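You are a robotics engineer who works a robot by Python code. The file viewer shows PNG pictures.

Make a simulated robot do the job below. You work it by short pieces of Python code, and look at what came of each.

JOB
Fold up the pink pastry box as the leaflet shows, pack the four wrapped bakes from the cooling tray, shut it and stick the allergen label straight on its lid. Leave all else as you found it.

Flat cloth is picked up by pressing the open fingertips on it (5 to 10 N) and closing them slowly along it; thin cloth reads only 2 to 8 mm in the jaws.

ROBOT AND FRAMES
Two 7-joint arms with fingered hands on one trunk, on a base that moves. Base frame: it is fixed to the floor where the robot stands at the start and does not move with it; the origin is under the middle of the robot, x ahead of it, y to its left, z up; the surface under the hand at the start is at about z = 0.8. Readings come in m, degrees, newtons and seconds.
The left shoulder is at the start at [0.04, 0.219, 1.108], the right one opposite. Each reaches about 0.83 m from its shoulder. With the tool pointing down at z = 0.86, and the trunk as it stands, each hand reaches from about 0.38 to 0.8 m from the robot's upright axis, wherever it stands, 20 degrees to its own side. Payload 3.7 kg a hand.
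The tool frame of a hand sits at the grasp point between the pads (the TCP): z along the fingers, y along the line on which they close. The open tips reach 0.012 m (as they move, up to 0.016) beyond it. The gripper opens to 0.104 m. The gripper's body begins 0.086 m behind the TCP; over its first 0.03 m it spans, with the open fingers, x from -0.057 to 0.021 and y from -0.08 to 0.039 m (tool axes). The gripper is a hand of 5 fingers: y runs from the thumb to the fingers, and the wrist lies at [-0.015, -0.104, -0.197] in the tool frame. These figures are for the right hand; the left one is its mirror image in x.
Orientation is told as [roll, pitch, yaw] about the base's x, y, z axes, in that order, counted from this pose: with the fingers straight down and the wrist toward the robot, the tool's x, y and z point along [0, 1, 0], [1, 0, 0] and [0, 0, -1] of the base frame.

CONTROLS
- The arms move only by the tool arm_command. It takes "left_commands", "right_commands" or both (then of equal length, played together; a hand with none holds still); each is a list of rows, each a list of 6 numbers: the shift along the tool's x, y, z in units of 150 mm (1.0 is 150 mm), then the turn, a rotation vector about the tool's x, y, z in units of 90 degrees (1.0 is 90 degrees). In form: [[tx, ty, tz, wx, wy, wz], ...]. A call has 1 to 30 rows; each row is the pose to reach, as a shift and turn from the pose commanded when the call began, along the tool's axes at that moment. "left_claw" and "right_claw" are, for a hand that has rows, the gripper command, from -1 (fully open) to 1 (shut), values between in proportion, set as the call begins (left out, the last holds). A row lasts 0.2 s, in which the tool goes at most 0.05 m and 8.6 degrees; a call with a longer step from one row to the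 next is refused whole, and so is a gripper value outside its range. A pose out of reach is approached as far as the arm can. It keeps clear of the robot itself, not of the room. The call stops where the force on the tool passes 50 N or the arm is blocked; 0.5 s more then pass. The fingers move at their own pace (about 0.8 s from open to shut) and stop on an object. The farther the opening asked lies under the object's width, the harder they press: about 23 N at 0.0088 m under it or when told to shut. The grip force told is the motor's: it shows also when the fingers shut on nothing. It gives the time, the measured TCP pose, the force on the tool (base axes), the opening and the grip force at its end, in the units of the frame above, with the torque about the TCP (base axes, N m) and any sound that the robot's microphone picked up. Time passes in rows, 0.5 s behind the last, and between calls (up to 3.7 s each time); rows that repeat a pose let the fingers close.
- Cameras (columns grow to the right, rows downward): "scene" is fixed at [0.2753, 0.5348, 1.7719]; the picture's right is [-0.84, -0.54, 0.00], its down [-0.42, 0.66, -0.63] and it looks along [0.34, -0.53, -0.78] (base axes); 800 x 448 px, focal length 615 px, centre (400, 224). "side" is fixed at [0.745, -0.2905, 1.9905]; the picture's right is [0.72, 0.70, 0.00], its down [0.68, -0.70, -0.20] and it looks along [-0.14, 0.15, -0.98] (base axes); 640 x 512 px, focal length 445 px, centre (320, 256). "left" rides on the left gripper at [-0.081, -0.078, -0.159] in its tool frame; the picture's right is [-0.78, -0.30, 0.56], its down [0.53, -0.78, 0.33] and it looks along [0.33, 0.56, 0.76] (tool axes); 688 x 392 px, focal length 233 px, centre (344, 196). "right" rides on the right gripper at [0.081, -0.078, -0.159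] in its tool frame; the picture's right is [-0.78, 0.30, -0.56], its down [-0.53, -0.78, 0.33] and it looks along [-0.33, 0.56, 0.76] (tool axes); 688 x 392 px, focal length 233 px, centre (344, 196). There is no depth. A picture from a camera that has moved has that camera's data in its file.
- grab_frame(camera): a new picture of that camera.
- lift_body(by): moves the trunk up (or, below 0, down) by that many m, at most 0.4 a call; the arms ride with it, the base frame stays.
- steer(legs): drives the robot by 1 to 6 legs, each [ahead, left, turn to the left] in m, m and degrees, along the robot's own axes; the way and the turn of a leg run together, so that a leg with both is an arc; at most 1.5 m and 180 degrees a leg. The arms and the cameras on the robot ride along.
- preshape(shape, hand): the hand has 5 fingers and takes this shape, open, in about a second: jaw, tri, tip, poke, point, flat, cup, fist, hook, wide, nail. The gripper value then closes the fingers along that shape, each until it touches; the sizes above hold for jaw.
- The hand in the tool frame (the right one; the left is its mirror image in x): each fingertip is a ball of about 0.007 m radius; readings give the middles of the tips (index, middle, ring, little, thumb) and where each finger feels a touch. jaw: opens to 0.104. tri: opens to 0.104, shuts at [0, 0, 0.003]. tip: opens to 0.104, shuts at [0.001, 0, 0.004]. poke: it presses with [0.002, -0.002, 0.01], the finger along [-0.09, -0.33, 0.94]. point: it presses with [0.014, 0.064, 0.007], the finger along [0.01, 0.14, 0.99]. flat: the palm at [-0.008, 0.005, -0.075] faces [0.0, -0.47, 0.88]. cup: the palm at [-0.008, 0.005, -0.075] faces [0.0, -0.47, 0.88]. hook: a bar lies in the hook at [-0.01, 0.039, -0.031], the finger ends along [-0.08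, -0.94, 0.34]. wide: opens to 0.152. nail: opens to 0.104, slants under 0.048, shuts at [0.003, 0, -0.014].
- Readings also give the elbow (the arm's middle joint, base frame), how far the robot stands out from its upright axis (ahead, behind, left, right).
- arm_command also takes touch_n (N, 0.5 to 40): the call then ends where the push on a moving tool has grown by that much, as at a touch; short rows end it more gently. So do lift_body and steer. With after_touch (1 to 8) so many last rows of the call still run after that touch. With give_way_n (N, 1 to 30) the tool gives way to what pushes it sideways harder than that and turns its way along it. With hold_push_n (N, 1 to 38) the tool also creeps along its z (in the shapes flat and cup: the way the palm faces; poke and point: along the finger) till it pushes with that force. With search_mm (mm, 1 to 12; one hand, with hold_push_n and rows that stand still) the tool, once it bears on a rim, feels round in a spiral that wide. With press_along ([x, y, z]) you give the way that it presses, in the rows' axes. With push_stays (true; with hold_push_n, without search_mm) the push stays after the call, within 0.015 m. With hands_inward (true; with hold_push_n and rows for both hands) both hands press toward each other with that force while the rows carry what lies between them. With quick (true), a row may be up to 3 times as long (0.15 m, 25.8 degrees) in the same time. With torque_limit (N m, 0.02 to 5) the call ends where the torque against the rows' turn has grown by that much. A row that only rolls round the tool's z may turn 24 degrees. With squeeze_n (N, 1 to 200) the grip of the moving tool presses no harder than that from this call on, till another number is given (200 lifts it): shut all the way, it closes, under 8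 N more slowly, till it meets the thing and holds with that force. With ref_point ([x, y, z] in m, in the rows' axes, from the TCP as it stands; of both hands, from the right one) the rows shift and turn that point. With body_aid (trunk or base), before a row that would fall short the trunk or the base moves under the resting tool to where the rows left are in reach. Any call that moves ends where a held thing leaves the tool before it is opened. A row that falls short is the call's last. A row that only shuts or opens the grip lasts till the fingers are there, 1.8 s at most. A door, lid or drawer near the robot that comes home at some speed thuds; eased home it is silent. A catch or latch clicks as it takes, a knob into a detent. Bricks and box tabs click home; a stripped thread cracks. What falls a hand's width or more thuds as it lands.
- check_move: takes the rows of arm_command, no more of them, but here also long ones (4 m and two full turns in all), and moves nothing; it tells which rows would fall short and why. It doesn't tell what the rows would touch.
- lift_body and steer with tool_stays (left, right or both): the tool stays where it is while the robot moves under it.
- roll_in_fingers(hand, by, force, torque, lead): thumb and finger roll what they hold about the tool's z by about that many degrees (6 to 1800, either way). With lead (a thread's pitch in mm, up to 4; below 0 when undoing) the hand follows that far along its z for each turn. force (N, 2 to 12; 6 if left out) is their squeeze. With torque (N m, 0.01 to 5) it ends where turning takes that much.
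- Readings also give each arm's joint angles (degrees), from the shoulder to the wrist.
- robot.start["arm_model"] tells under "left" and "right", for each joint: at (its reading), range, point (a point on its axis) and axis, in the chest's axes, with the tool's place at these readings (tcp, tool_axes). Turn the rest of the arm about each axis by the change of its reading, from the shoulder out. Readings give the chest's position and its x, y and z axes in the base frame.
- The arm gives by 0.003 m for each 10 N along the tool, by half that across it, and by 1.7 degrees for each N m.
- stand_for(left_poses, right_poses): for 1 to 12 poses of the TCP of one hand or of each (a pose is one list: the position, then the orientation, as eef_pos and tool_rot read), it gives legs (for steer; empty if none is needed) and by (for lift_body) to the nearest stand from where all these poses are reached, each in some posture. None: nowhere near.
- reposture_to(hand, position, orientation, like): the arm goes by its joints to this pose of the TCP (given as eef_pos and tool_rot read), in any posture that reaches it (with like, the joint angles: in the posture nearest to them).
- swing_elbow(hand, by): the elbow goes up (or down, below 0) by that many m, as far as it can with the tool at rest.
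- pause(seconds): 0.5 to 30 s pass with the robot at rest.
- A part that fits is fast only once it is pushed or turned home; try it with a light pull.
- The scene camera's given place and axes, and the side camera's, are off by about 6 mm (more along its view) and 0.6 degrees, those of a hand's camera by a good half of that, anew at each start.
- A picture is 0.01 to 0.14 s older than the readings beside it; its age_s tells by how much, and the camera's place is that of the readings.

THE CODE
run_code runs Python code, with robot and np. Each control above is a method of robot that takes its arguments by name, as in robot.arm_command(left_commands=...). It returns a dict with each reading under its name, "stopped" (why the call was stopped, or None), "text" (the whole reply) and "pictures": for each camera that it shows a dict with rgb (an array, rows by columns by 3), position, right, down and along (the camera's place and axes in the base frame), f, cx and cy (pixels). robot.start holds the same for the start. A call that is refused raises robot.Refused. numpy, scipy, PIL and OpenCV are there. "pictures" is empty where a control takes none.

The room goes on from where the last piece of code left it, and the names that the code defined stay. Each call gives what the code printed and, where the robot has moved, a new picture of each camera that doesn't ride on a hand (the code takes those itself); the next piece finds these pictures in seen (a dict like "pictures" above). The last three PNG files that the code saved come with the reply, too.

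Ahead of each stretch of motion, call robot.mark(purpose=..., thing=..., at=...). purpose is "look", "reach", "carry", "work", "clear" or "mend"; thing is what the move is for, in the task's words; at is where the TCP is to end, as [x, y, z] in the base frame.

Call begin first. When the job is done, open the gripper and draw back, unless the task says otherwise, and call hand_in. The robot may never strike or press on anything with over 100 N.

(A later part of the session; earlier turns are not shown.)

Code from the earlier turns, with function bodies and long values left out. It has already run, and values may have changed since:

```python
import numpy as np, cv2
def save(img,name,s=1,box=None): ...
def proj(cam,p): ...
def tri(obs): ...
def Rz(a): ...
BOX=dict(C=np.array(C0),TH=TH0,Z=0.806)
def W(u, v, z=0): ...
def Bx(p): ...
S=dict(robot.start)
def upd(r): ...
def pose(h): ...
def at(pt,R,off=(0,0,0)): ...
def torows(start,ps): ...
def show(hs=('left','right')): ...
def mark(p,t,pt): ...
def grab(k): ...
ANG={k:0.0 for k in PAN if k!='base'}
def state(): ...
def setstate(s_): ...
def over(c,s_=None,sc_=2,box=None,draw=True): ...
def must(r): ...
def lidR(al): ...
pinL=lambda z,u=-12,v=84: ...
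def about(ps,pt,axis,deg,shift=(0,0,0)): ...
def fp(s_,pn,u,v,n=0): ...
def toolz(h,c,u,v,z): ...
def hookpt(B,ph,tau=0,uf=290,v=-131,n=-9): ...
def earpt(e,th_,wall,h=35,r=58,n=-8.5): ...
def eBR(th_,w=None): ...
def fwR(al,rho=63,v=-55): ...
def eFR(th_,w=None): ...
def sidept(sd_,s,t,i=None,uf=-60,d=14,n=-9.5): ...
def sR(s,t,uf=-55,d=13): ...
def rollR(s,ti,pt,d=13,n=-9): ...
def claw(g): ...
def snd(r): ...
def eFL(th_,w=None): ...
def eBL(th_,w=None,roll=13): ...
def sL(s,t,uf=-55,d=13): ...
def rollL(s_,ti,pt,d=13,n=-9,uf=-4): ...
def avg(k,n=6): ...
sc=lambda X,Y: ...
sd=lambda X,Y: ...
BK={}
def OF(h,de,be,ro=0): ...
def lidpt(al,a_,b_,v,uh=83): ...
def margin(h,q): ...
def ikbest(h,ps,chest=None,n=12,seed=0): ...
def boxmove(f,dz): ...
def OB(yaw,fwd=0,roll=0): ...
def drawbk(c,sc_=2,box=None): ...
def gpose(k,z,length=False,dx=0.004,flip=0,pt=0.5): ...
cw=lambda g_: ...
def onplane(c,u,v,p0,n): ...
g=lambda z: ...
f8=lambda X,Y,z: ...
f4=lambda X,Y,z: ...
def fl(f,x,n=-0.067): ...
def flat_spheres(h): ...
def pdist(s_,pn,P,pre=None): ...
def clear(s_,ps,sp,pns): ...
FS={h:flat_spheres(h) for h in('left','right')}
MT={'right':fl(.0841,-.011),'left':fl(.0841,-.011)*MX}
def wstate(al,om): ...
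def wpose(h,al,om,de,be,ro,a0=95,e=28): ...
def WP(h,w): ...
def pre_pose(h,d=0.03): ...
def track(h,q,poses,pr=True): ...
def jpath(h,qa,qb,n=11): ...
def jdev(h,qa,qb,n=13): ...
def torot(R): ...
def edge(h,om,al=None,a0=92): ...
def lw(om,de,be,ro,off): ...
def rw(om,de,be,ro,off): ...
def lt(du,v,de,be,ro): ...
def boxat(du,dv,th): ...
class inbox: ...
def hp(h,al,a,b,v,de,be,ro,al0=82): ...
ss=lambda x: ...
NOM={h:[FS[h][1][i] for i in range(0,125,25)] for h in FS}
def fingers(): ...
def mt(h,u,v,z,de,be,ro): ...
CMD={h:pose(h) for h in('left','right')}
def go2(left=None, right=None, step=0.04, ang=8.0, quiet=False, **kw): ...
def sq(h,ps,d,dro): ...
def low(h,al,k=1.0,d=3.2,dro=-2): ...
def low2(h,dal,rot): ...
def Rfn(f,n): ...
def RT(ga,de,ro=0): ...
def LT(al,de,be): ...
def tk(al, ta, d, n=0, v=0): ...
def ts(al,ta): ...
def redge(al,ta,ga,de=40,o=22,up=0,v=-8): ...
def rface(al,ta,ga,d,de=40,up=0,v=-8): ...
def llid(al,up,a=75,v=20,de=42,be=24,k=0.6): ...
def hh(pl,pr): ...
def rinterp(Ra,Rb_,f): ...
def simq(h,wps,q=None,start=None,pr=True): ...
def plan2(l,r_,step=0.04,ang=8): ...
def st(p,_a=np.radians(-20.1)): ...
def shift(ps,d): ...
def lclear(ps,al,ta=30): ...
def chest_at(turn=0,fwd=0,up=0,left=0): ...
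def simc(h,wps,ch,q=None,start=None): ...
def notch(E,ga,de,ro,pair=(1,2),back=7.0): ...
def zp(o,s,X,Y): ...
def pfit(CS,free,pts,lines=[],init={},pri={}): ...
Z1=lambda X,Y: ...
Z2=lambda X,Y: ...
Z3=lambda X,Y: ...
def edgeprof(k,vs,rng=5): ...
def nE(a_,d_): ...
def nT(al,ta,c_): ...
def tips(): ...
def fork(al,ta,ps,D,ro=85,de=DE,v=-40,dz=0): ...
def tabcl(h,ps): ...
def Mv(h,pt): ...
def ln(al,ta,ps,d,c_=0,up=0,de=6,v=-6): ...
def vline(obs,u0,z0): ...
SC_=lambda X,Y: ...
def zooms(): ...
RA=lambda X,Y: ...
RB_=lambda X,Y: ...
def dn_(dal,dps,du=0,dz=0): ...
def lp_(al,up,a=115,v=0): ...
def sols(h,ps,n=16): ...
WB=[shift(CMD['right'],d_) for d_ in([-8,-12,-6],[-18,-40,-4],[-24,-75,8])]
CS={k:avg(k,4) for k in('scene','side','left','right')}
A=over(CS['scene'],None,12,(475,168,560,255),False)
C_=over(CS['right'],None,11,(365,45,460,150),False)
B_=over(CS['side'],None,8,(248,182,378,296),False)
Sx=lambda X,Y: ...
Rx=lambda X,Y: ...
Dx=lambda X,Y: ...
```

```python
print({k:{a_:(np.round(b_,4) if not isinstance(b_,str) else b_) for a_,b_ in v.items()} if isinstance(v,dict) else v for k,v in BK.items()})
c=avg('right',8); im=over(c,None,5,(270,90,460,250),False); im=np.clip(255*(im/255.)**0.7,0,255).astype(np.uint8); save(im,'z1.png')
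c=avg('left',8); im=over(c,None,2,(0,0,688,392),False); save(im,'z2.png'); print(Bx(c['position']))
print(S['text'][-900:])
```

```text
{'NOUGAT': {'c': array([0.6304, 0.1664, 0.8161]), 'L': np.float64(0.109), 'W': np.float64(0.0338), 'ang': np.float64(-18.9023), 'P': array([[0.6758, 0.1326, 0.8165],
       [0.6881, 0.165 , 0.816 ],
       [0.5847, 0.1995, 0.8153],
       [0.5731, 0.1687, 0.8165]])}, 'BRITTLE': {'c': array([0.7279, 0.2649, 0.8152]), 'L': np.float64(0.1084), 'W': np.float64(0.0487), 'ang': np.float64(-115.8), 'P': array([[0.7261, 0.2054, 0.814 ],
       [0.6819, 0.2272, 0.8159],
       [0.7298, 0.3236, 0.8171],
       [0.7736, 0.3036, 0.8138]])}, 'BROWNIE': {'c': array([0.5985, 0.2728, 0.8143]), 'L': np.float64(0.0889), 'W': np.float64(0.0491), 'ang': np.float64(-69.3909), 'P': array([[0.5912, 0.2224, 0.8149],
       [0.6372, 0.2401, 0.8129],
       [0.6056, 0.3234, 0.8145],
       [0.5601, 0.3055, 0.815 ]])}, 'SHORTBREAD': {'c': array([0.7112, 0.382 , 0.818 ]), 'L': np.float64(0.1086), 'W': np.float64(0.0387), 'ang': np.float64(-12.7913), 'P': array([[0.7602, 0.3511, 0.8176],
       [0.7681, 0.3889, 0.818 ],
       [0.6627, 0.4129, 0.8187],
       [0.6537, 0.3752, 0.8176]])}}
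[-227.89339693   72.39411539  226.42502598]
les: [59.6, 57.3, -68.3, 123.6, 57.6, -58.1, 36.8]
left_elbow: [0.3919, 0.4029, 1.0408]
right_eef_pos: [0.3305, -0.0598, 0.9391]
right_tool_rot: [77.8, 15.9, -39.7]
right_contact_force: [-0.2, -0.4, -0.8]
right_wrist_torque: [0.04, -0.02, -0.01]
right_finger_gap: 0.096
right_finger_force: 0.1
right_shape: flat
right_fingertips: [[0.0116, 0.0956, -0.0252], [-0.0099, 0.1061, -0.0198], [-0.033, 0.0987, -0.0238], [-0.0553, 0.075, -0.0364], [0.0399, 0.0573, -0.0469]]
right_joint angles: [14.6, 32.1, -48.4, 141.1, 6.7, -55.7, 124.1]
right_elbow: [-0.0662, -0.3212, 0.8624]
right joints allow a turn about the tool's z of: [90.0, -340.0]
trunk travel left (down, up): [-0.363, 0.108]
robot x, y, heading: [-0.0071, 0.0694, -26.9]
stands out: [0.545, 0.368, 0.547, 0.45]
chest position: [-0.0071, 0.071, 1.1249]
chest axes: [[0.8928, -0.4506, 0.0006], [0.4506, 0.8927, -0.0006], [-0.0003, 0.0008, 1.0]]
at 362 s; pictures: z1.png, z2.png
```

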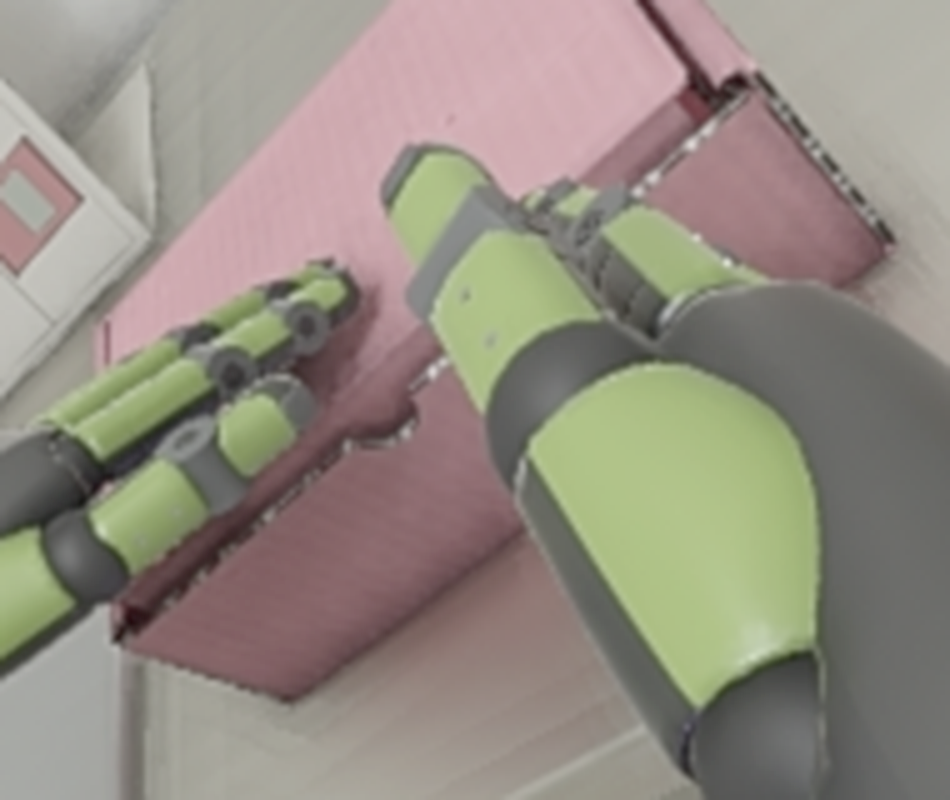

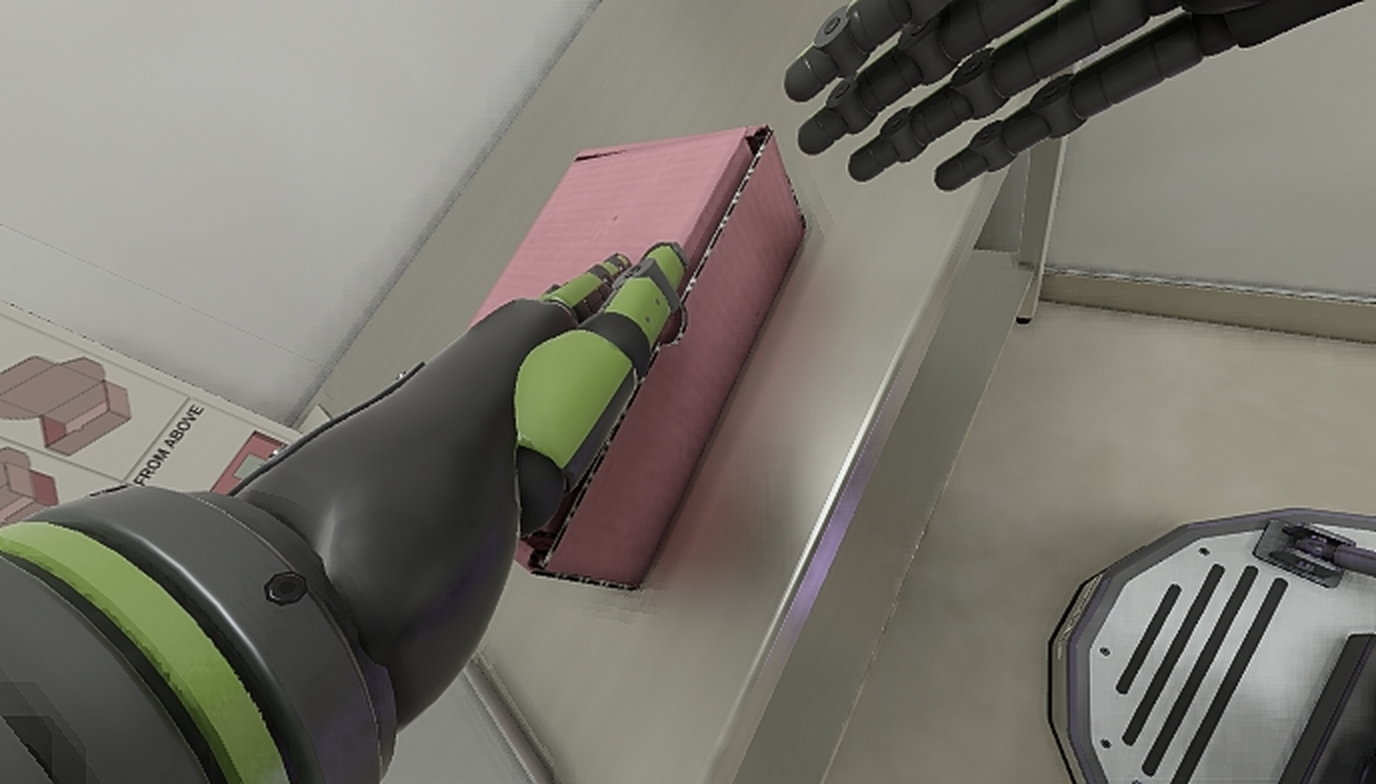

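```python
mark('work','lid of the pastry box, press it home',shift(CMD['left'],[0,0,-7])[0])
r=go2([shift(CMD['left'],[0,0,-7.5])],None,step=0.0015,quiet=True,touch_n=9); show(['left']); tips(); snd(r)
CS={k:avg(k,4) for k in('scene','side','left','right')}
A=over(CS['scene'],None,8,(475,168,560,255),False); C_=over(CS['right'],None,7,(365,45,460,144),False); save(np.hstack([A[:693],C_]),'z1.png')
```

```text
left box [-122.3   62.1   62.3] rot [-6.6, -3.9, -58.7] F(box) [-2.2  3.  14.4] gap 0.0 grip 0.2 flat elbow t,z 0.512 1.0333 q [58.4, 57.7, -68.3, 123.9, 55.7, -56.5, 37.3]
   index [-57.2  -9.8  97.1] middle [-36.3  -1.3  90.4] thumb [-107.7    1.3  117.7]
   t 364.0 stopped None ['left_touch: [-, [0.011, 0.1069, -0.0166], [0.0331, 0.0977, -0.0203], -, -]']
left [[-57.2, -9.8, 97.1], [-36.3, -1.3, 90.4], [-28.0, 23.1, 90.9], [-28.7, 55.7, 97.2], [-107.7, 1.3, 117.7]] [None, [-35.7, 0.2, 84.8], [-27.4, 22.9, 85.3], None, None]
right [[-133.9, -79.7, 128.3], [-129.8, -80.7, 104.1], [-145.3, -83.5, 85.2], [-177.8, -88.0, 73.3], [-165.7, -82.5, 169.8]] [[-134.7, -79.5, 129.8], None, None, None, None]
at 364 s; pictures: scene, side, z1.png
```

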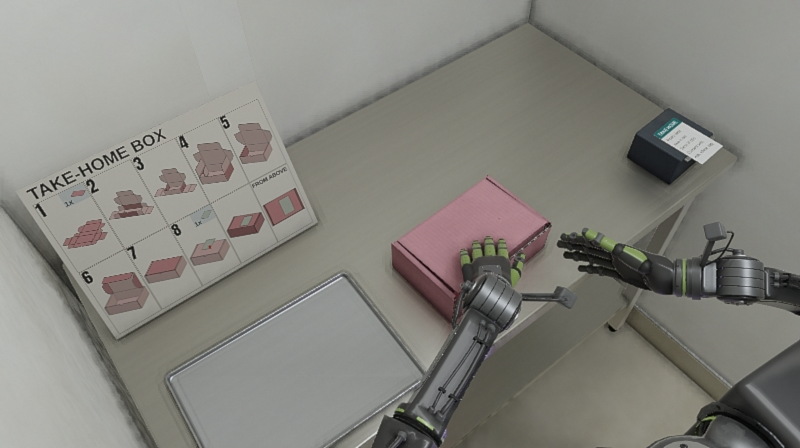

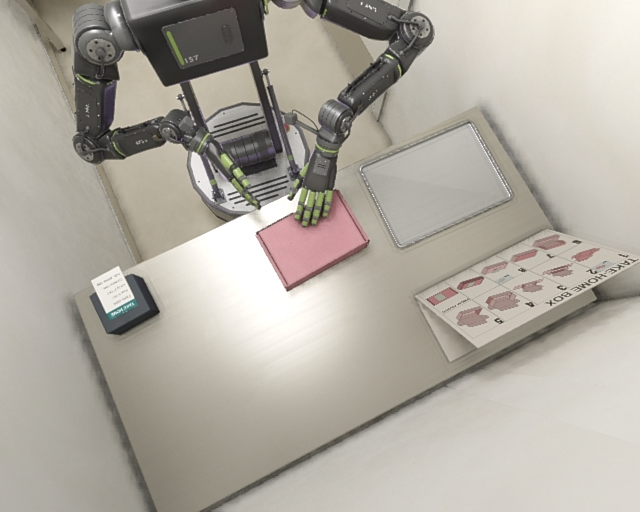

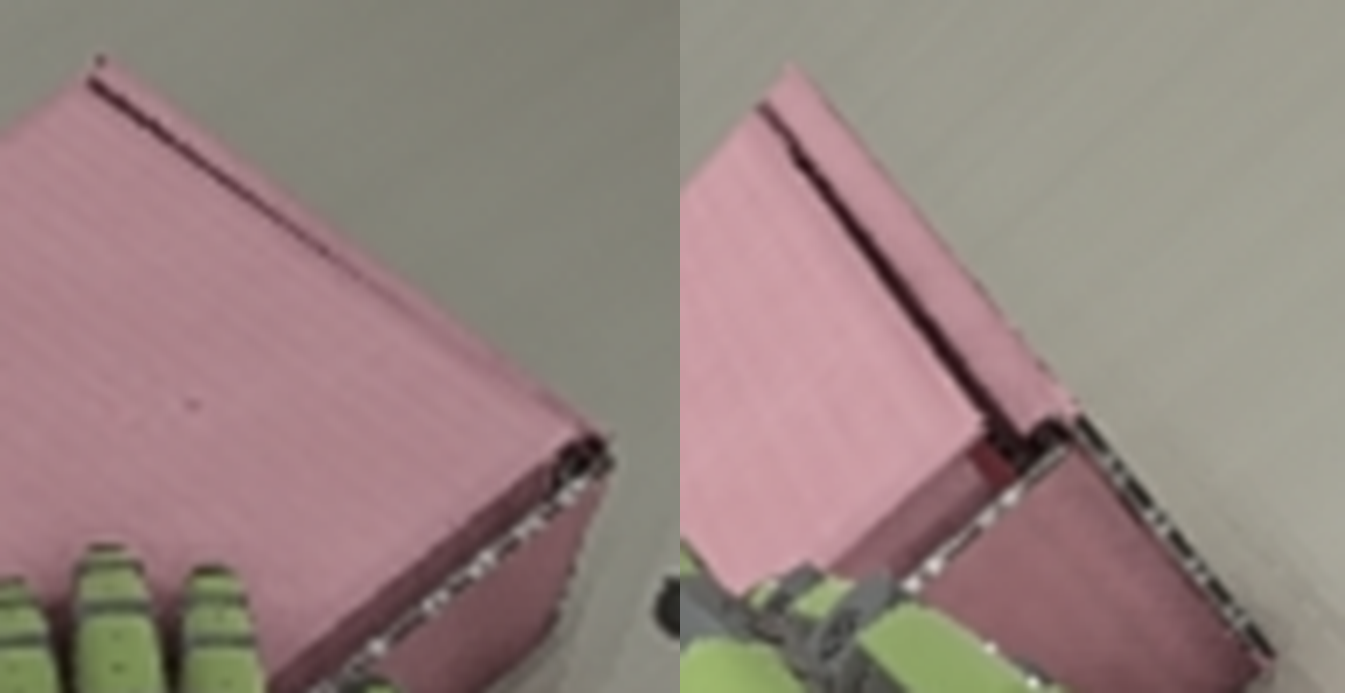

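```python
def cst(): return dict(state(),rx=0,ry=0,dz=0,lid=180-ANG['B']-2.7,tuck=92,wL=89,wR=89)
def bclear(h,ps):
    c_=clear(cst(),ps,FS[h],['lid','sL','sR','tL','tR','F']); k_=min(c_,key=lambda k:c_[k][0]); return float(c_[k_][0]),k_,c_[k_][1]
def sidep(h,v,tilt=0,u=-22,z=52,de=7,be=18,ro=3): return about(mt(h,u,v,z,de,be,ro),W(80,0,-1),[0,1,0],tilt)
Rl0=CMD['left'][1]; L1=sidep('left',146)
WLl=[shift(CMD['left'],[0,0,22]),at(W(-34,45,122),rinterp(Rl0,L1[1],0.3),MT['left']),at(W(-28,125,118),rinterp(Rl0,L1[1],0.72),MT['left']),at(W(-24,156,82),L1[1],MT['left']),L1]
R1=sidep('right',146); Rr0=CMD['right'][1]
WLr=[at(W(-108,-135,92),rinterp(Rr0,R1[1],0.5),MT['right']),at(W(-65,-154,68),R1[1],MT['right']),R1]
pl=plan2(WLl,WLr,0.035,7.5)
for a_,b_ in zip(pl['left'],pl['right']): print(hh(a_,b_),bclear('left',a_),bclear('right',b_),tabcl('left',a_),tabcl('right',b_))
for h,w_ in(('left',WLl),('right',WLr)):
    print(simq(h,w_[-2:]+[sidep(h,128),sidep(h,128,20),sidep(h,128,40)])[:2], np.round([Bx(sidep(h,132)[0]+sidep(h,132)[1]@t) for t in NOM[h]]).tolist())
    r=robot.check_move(**{h+'_commands':torows(CMD[h],w_+[sidep(h,128),sidep(h,128,20),sidep(h,128,40)])}); print(r['text'][:150])
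```

```text
(75, 'thumb', 'index') (-0.9, 'lid', 'middle') (42.3, 'F', 'middle') (84, 'middle') (65, 'little')
(91, 'thumb', 'index') (6.9, 'lid', 'middle') (38.3, 'F', 'middle') (92, 'ring') (63, 'little')
(109, 'thumb', 'index') (12.0, 'lid', 'ring') (34.3, 'F', 'middle') (97, 'ring') (61, 'little')
(128, 'thumb', 'index') (16.2, 'lid', 'ring') (30.3, 'F', 'middle') (101, 'ring') (59, 'little')
(147, 'thumb', 'index') (18.3, 'lid', 'little') (26.9, 'sR', 'middle') (104, 'little') (57, 'little')
(165, 'thumb', 'index') (18.6, 'lid', 'little') (23.4, 'sR', 'middle') (104, 'little') (54, 'little')
(183, 'thumb', 'thumb') (15.6, 'lid', 'little') (17.5, 'sR', 'middle') (102, 'little') (50, 'little')
(201, 'index', 'index') (14.3, 'lid', 'little') (14.0, 'sR', 'middle') (98, 'little') (46, 'little')
(218, 'index', 'index') (16.3, 'tL', 'little') (14.4, 'sR', 'middle') (94, 'little') (41, 'little')
(235, 'index', 'index') (16.6, 'lid', 'ring') (17.5, 'sR', 'middle') (90, 'little') (37, 'little')
(252, 'index', 'index') (17.7, 'lid', 'ring') (20.9, 'sR', 'middle') (86, 'little') (33, 'little')
(265, 'index', 'index') (19.0, 'tL', 'ring') (21.1, 'sR', 'middle') (81, 'little') (29, 'little')
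(273, 'index', 'index') (16.7, 'sL', 'ring') (19.6, 'sR', 'middle') (72, 'little') (26, 'little')
(280, 'index', 'index') (17.9, 'sL', 'ring') (18.2, 'sR', 'middle') (62, 'little') (24, 'little')
(286, 'middle', 'middle') (21.5, 'sL', 'middle') (16.8, 'sR', 'middle') (54, 'little') (21, 'little')
(290, 'ring', 'middle') (24.3, 'sL', 'middle') (15.4, 'sR', 'middle') (45, 'little') (18, 'little')
(277, 'middle', 'middle') (14.0, 'sL', 'middle') (14.0, 'sR', 'middle') (15, 'little') (15, 'little')
   left [-11.  49. -12. 134.  13. -32. 133.] elbow [0.21 0.47 0.91] t 0.52
   left [-11.  44. -15. 130.   9. -29. 131.] elbow [0.2  0.46 0.89] t 0.50
   left [ -8.  41. -17. 130.   7. -32. 130.] elbow [0.2  0.44 0.88] t 0.48
   left [ 18.  48. -21. 129.  40. -60. 133.] elbow [0.31 0.42 0.92] t 0.50
   left [ 44.  42. -24. 108.  63. -82. 130.] elbow [0.38 0.35 0.96] t 0.46
(10, np.float64(0.0)) [[-25.0, 134.0, 77.0], [-22.0, 132.0, 52.0], [-38.0, 133.0, 35.0], [-69.0, 135.0, 21.0], [-60.0, 139.0, 119.0]]
every row is in reach
left fingertips at the last pose, as now bent (base frame): [[0.624, 0.015, 0.929], [0.612, 0.017, 0.908], [0.588, 0.022, 0.905]
   right [ 17.  44. -43. 125.  21. -28. 125.] elbow [-0.09 -0.37  0.91] t -0.38
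   right [ 24.  39. -48. 115.  24. -25. 122.] elbow [-0.05 -0.36  0.9 ] t -0.36
   right [ 23.  36. -47. 115.  21. -28. 122.] elbow [-0.05 -0.35  0.89] t -0.34
   right [ 45.  34. -49. 111.  49. -54. 124.] elbow [ 0.04 -0.38  0.95] t -0.34
   right [ 63.  23. -49.  87.  69. -73. 120.] elbow [ 0.12 -0.36  1.01] t -0.30
(6, np.float64(0.0)) [[-25.0, -134.0, 77.0], [-22.0, -132.0, 52.0], [-38.0, -133.0, 35.0], [-69.0, -135.0, 21.0], [-60.0, -139.0, 119.0]]
every row is in reach
right fingertips at the last pose, as now bent (base frame): [[0.552, -0.238, 0.93], [0.54, -0.233, 0.909], [0.517, -0.227, 0.90
at 364 s; pictures: scene, side
```

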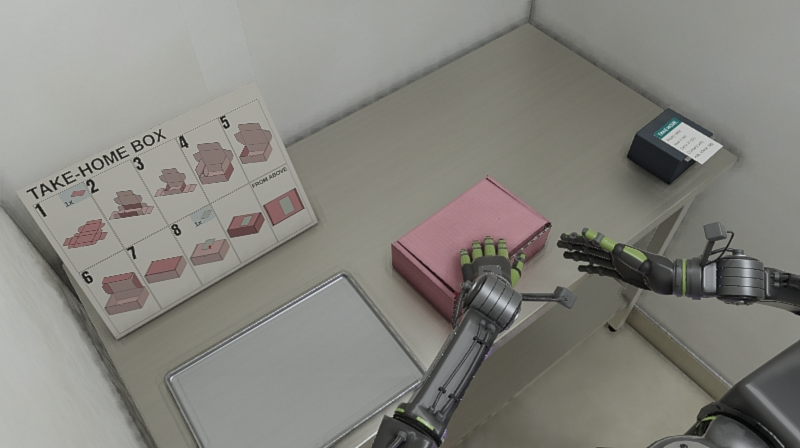

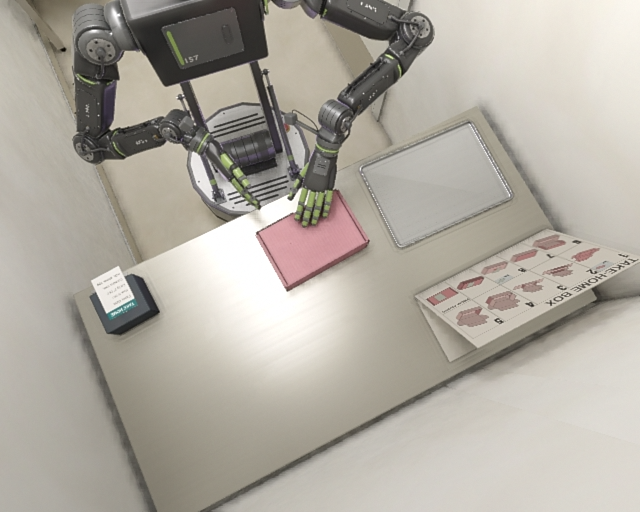

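```python
WLl[0]=shift(CMD['left'],[0,0,28])
mark('mend','pastry box: tip it so the bakes slide off the front wall',R1[0])
r=must(go2(WLl,WLr,step=0.032,ang=7.5,quiet=True)); show(); snd(r)
CS={k:avg(k,6) for k in('scene','side','left','right')}
A=over(CS['scene'],None,6,(385,168,560,330),False); save(A,'z1.png')
B_=over(CS['side'],None,8,(248,182,378,296),False); save(B_,'z2.png')
save(np.vstack([over(CS['left'],None,3,(250,100,600,330),False),over(CS['right'],None,3,(88,100,438,330),False)]),'z3.png')
```

```text
left box [-106.1   89.    92.2] rot [-83.8, 17.1, 6.2] F(box) [-1.3  0.  -0.2] gap 0.0 grip 0.0 flat elbow t,z 0.521 0.9272 q [-8.9, 52.0, -20.5, 130.3, -3.1, -27.9, 147.8]
   index [-25.2 149.1  77.9] middle [-21.9 145.4  53. ] thumb [-61.  153.8 119.5]
right box [-106.2  -91.1   92.4] rot [83.3, 16.8, -38.8] F(box) [ 0.1 -0.3 -0.3] gap 0.096 grip 0.1 flat elbow t,z -0.361 0.8974 q [23.1, 39.3, -46.8, 116.0, 23.4, -26.7, 120.9]
   index [ -26.9 -149.8   78.6] middle [ -22.4 -148.6   54.5] thumb [ -59.6 -155.9  119. ]
   t 367.9 stopped None []
at 368 s; pictures: scene, side, z1.png, z2.png, z3.png
```

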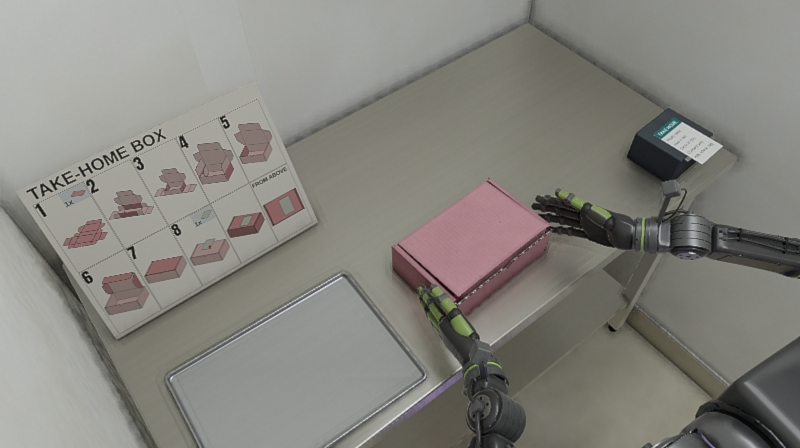

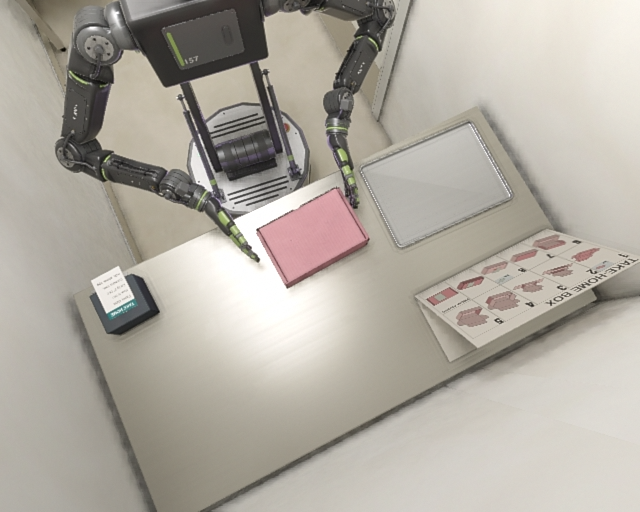

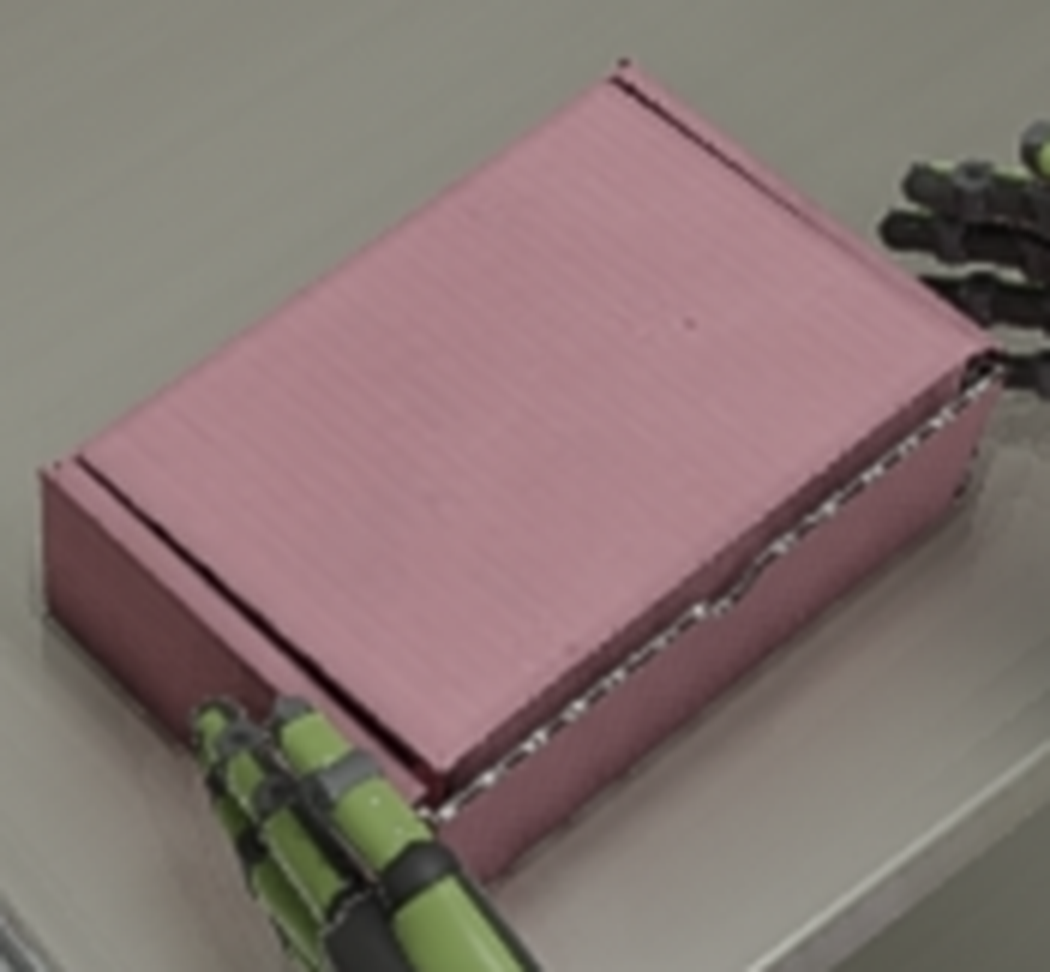

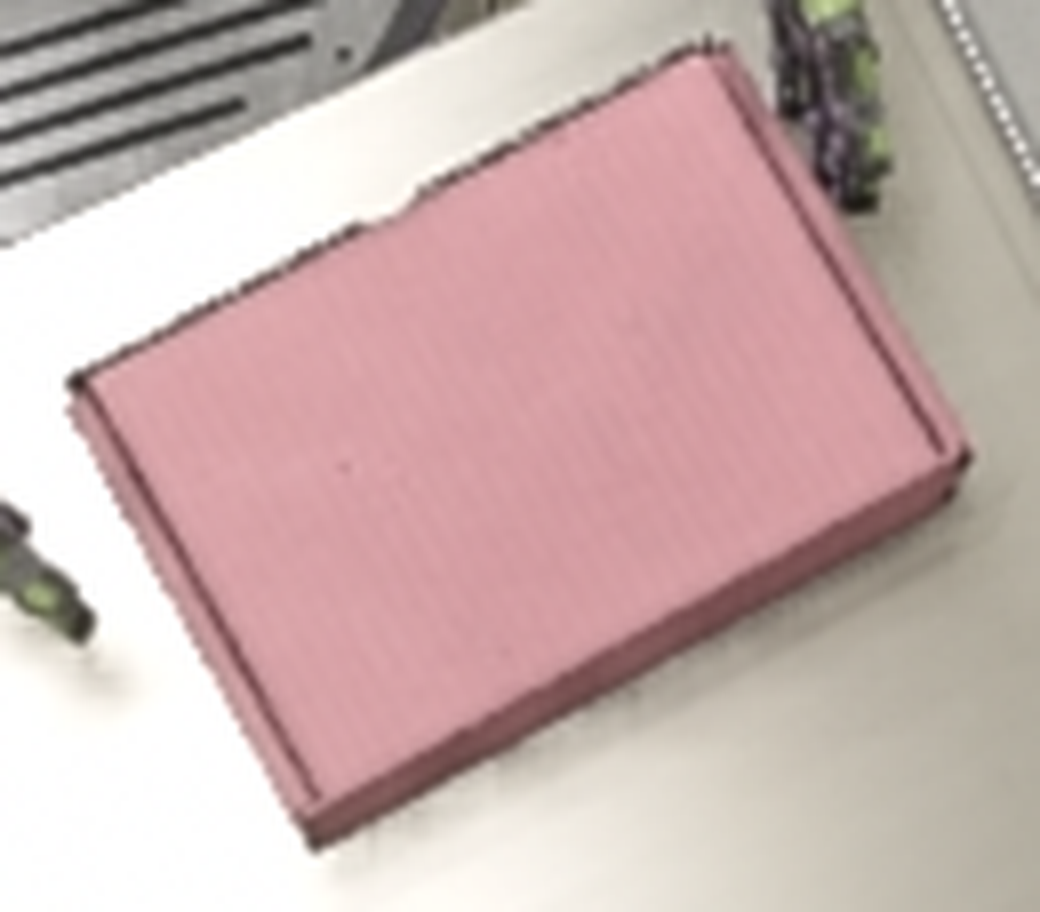

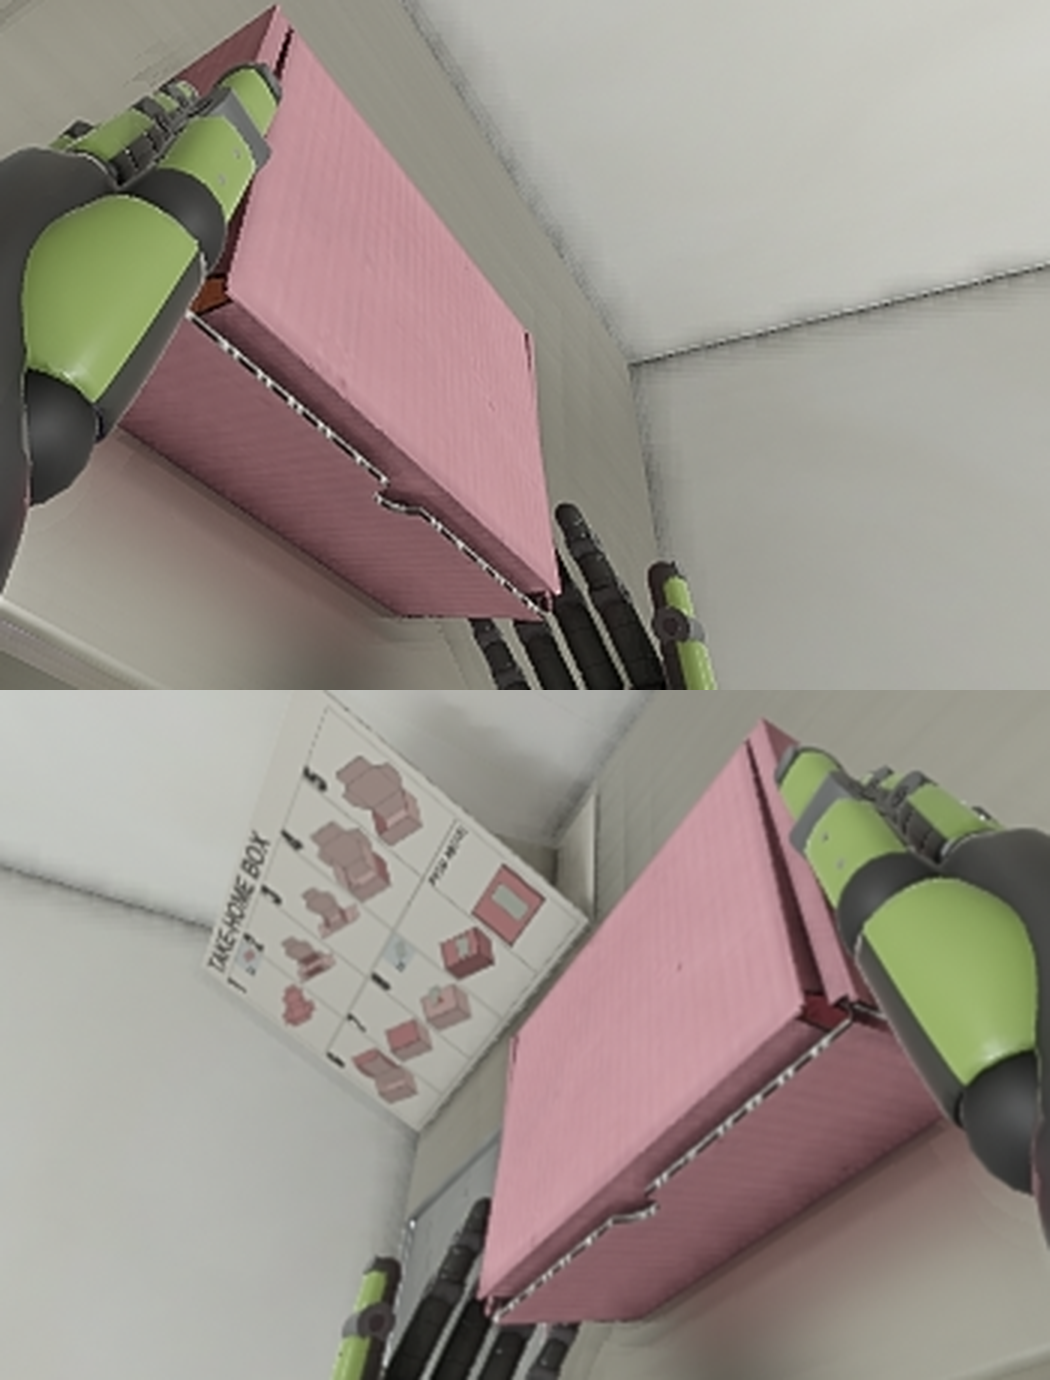

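```python
Sx=lambda X,Y:zp((385,168),6,X,Y); Dx=lambda X,Y:zp((248,182),8,X,Y)
pts=[('scene','sL',80,201,Sx(42,472)),('scene','sR',80,-201,Sx(626,60)),('scene','base',79,123.5,Sx(48,612)),('scene','lid',312,112.5,Sx(440,768)),('scene','lid',157,112.5,Sx(84,455)),('scene','lid',157,-112.5,Sx(609,80)),('scene','lid',312,-112.5,Sx(978,347)),
 ('side','lid',312,-112.5,Dx(92,386)),('side','lid',157,-112.5,Dx(320,796)),('side','lid',157,112.5,Dx(934,455)),('side','lid',312,112.5,Dx(708,58)),('side','base',79,-123.5,Dx(314,850))]
s2=pfit(CS,['x','y','th','lid','B'],pts,init=dict(lid=87,tuck=92),pri=dict(B=(90,1))); setstate(s2); Rb=Rz(BOX['TH']); Hg=Bx(fp(state(),'lid',157,0))
def peek(c,name=None):
    p_=proj(c,PK).astype(int); return over(c,None,14,(p_[0]-24,p_[1]-24,p_[0]+24,p_[1]+24),False)
for h in CMD: CMD[h]=pose(h)
WL={h:[sidep(h,136),sidep(h,131),sidep(h,126.5)] for h in CMD}
mark('mend','pastry box: tip it so the bakes slide off the front wall',sidep('right',126.5,22)[0])
r=must(go2(WL['left'],WL['right'],step=0.005,quiet=True)); show()
c0_=avg('left',4); PK=W(-76,114,80); pk0=peek(c0_); pxy=proj(c0_,PK).astype(int)
WL={h:[sidep(h,126.5,t_) for t_ in(2,6,11,16,20,22)] for h in CMD}
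r=upd(robot.arm_command(**{h+'_commands':torows(CMD[h],WL[h]) for h in WL}))
for h in WL: CMD[h]=WL[h][-1]
show(); snd(r)
pk=lambda c:over(c,None,10,(pxy[0]-34,pxy[1]-34,pxy[0]+34,pxy[1]+34),False)
save(np.hstack([pk(c0_),pk(avg('left',4))]),'z1.png')
```

```text
{'x': 536.6, 'y': -93.3, 'th': -16.4, 'lid': 85.7, 'B': 91.0} alpha 3.3
[ 0.5 -0.8 -0.2  0.1  0.8  0.3  0.2  0.4 -0.9 -0.6 -0.4  0.1  0.   0.1  0.  -1.1  0.6  0.3  0.6  0.6 -0.8 -0.7 -0.2  0.2  0.5]
left box [-105.3   71.8   92.5] rot [-83.3, 17.0, 6.7] F(box) [ 0.5  3.1 -0.3] gap 0.0 grip 0.2 flat elbow t,z 0.511 0.9133 q [-7.4, 49.4, -22.5, 131.4, -4.0, -31.2, 146.2]
   index [-25.1 132.8  78.6] middle [-21.8 131.1  54.1] thumb [-60.8 136.8 120.2]
right box [-103.3  -69.8   90.9] rot [83.9, 17.4, -39.4] F(box) [-0.1 -2.2  0.5] gap 0.0 grip 0.0 flat elbow t,z -0.338 0.8826 q [21.2, 34.4, -46.6, 116.9, 17.4, -30.5, 123.3]
   index [ -23.1 -129.7   75.6] middle [ -20.2 -128.1   51.8] thumb [ -57.2 -135.4  116.4]
   t 369.6 stopped None ['left_touch: [-, [0.0107, 0.1049, -0.0165], [0.0321, 0.0959, -0.0196], -, -]', 'right_touch: [[0.0123, 0.094, -0.0186], [-0.01, 0.1054, -0.0159], [-0.0331, 0.0961, -0.0194], -, -]']
left box [-56.7  73.9 154.2] rot [-73.1, 37.5, 11.7] F(box) [ 0.9  4.2 -2.2] gap 0.0 grip 0.1 flat elbow t,z 0.531 0.977 q [26.0, 58.6, -30.3, 129.6, 43.5, -55.2, 142.3]
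   index [ 11.8 134.9 110.2] middle [  3.8 132.5  85.8] thumb [ -5.4 139.3 162.3]
right box [-54.5 -70.  151.4] rot [73.1, 37.6, -44.7] F(box) [ 0.3 -3.8 -1.6] gap 0.096 grip 0.2 flat elbow t,z -0.335 0.9399 q [45.8, 31.4, -48.2, 111.7, 47.7, -58.7, 126.4]
   index [  12.4 -129.8  107.7] middle [   7.3 -129.7   82.8] thumb [  -2.5 -135.8  157.5]
   t 371.3 stopped None ['left_touch: [-, [0.0116, 0.1034, -0.0143], [0.0324, 0.0949, -0.0187], -, -]', 'right_touch: [-, [-0.0112, 0.1062, -0.0153], [-0.0327, 0.0944, -0.0209], -, -]']
at 371 s; pictures: scene, side, z1.png
```

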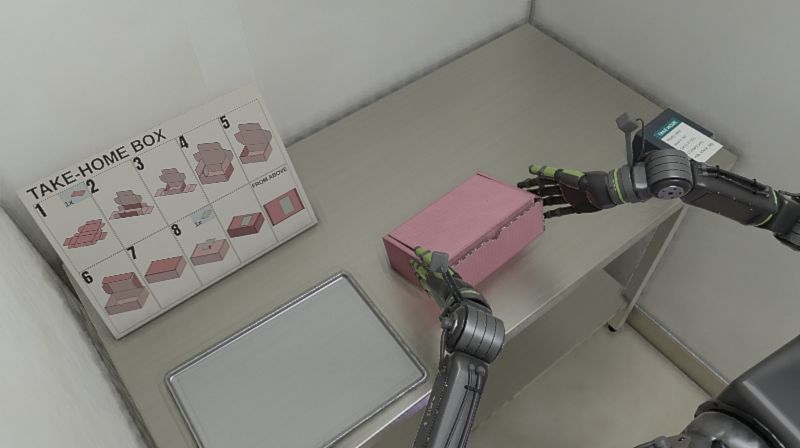

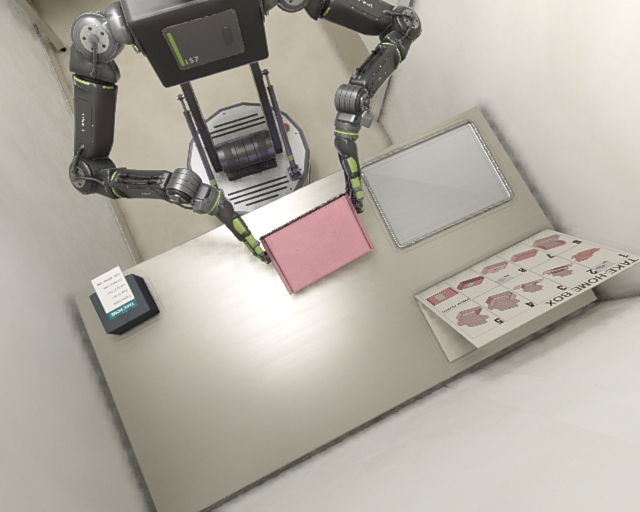

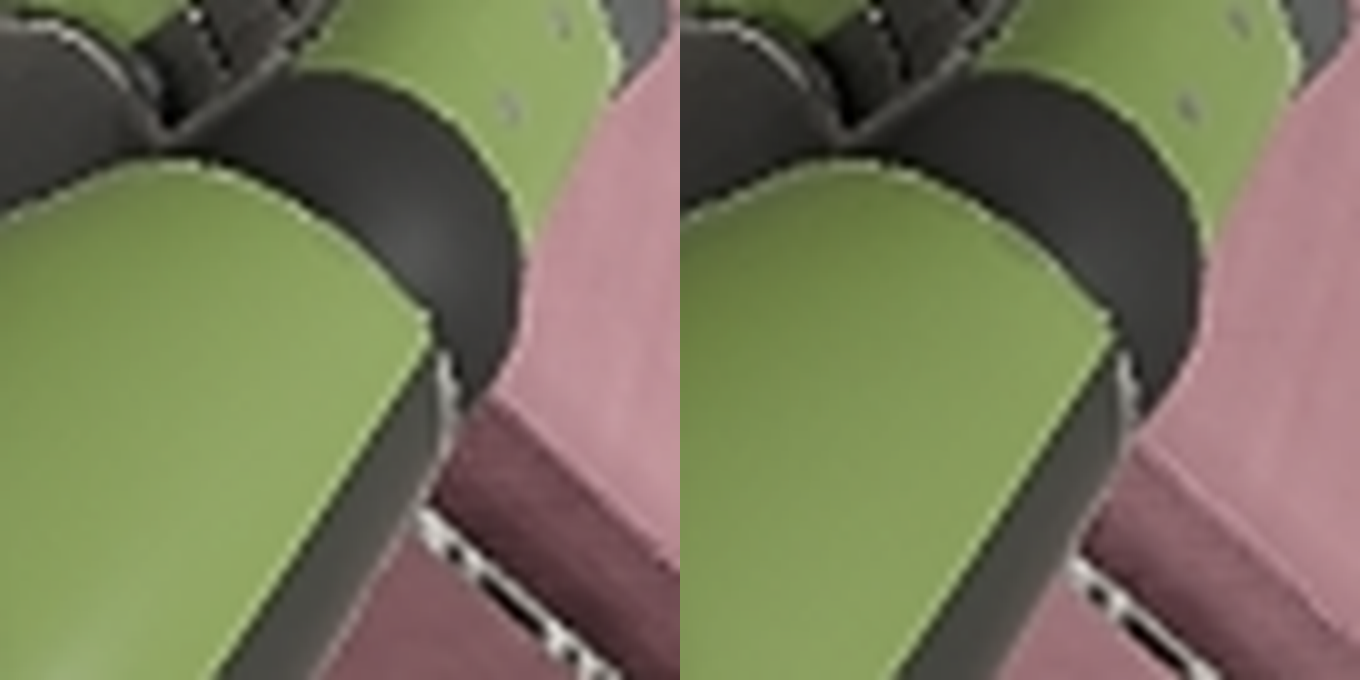

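```python
import inspect
print(state())
for k in ['scene','side','left','right']:
    c=grab(k)
    from PIL import Image
    Image.fromarray(c['rgb']).save(f'/tmp/{k}.png')
a=[Image.open(f'/tmp/{k}.png') for k in ['left','right']]
im=Image.new('RGB',(688*2,392)); im.paste(a[0],(0,0)); im.paste(a[1],(688,0)); im.save('/tmp/hands.png')
Image.open('/tmp/scene.png').resize((1600,896),Image.LANCZOS).save('/tmp/scene2.png')
Image.open('/tmp/side.png').resize((1280,1024),Image.LANCZOS).save('/tmp/side2.png')
```

```text
{'F': 89.91590550419437, 'B': 91.03985443542038, 'lid': 85.70283956761887, 'tuck': 92.0, 'eFL': 90.0, 'eBL': 90.0, 'wL': 84.47707528025127, 'sL': 90.0, 'tL': 90.0, 'iL': 90.0, 'eFR': 90.0, 'eBR': 90.0, 'wR': 86.45883458255798, 'sR': 90.0, 'tR': 90.0, 'iR': 90.0, 'x': np.float64(536.5871504197338), 'y': np.float64(-93.32421981307209), 'th': np.float64(-16.41094663026409)}
at 371 s; pictures: hands.png, scene2.png, side2.png
```

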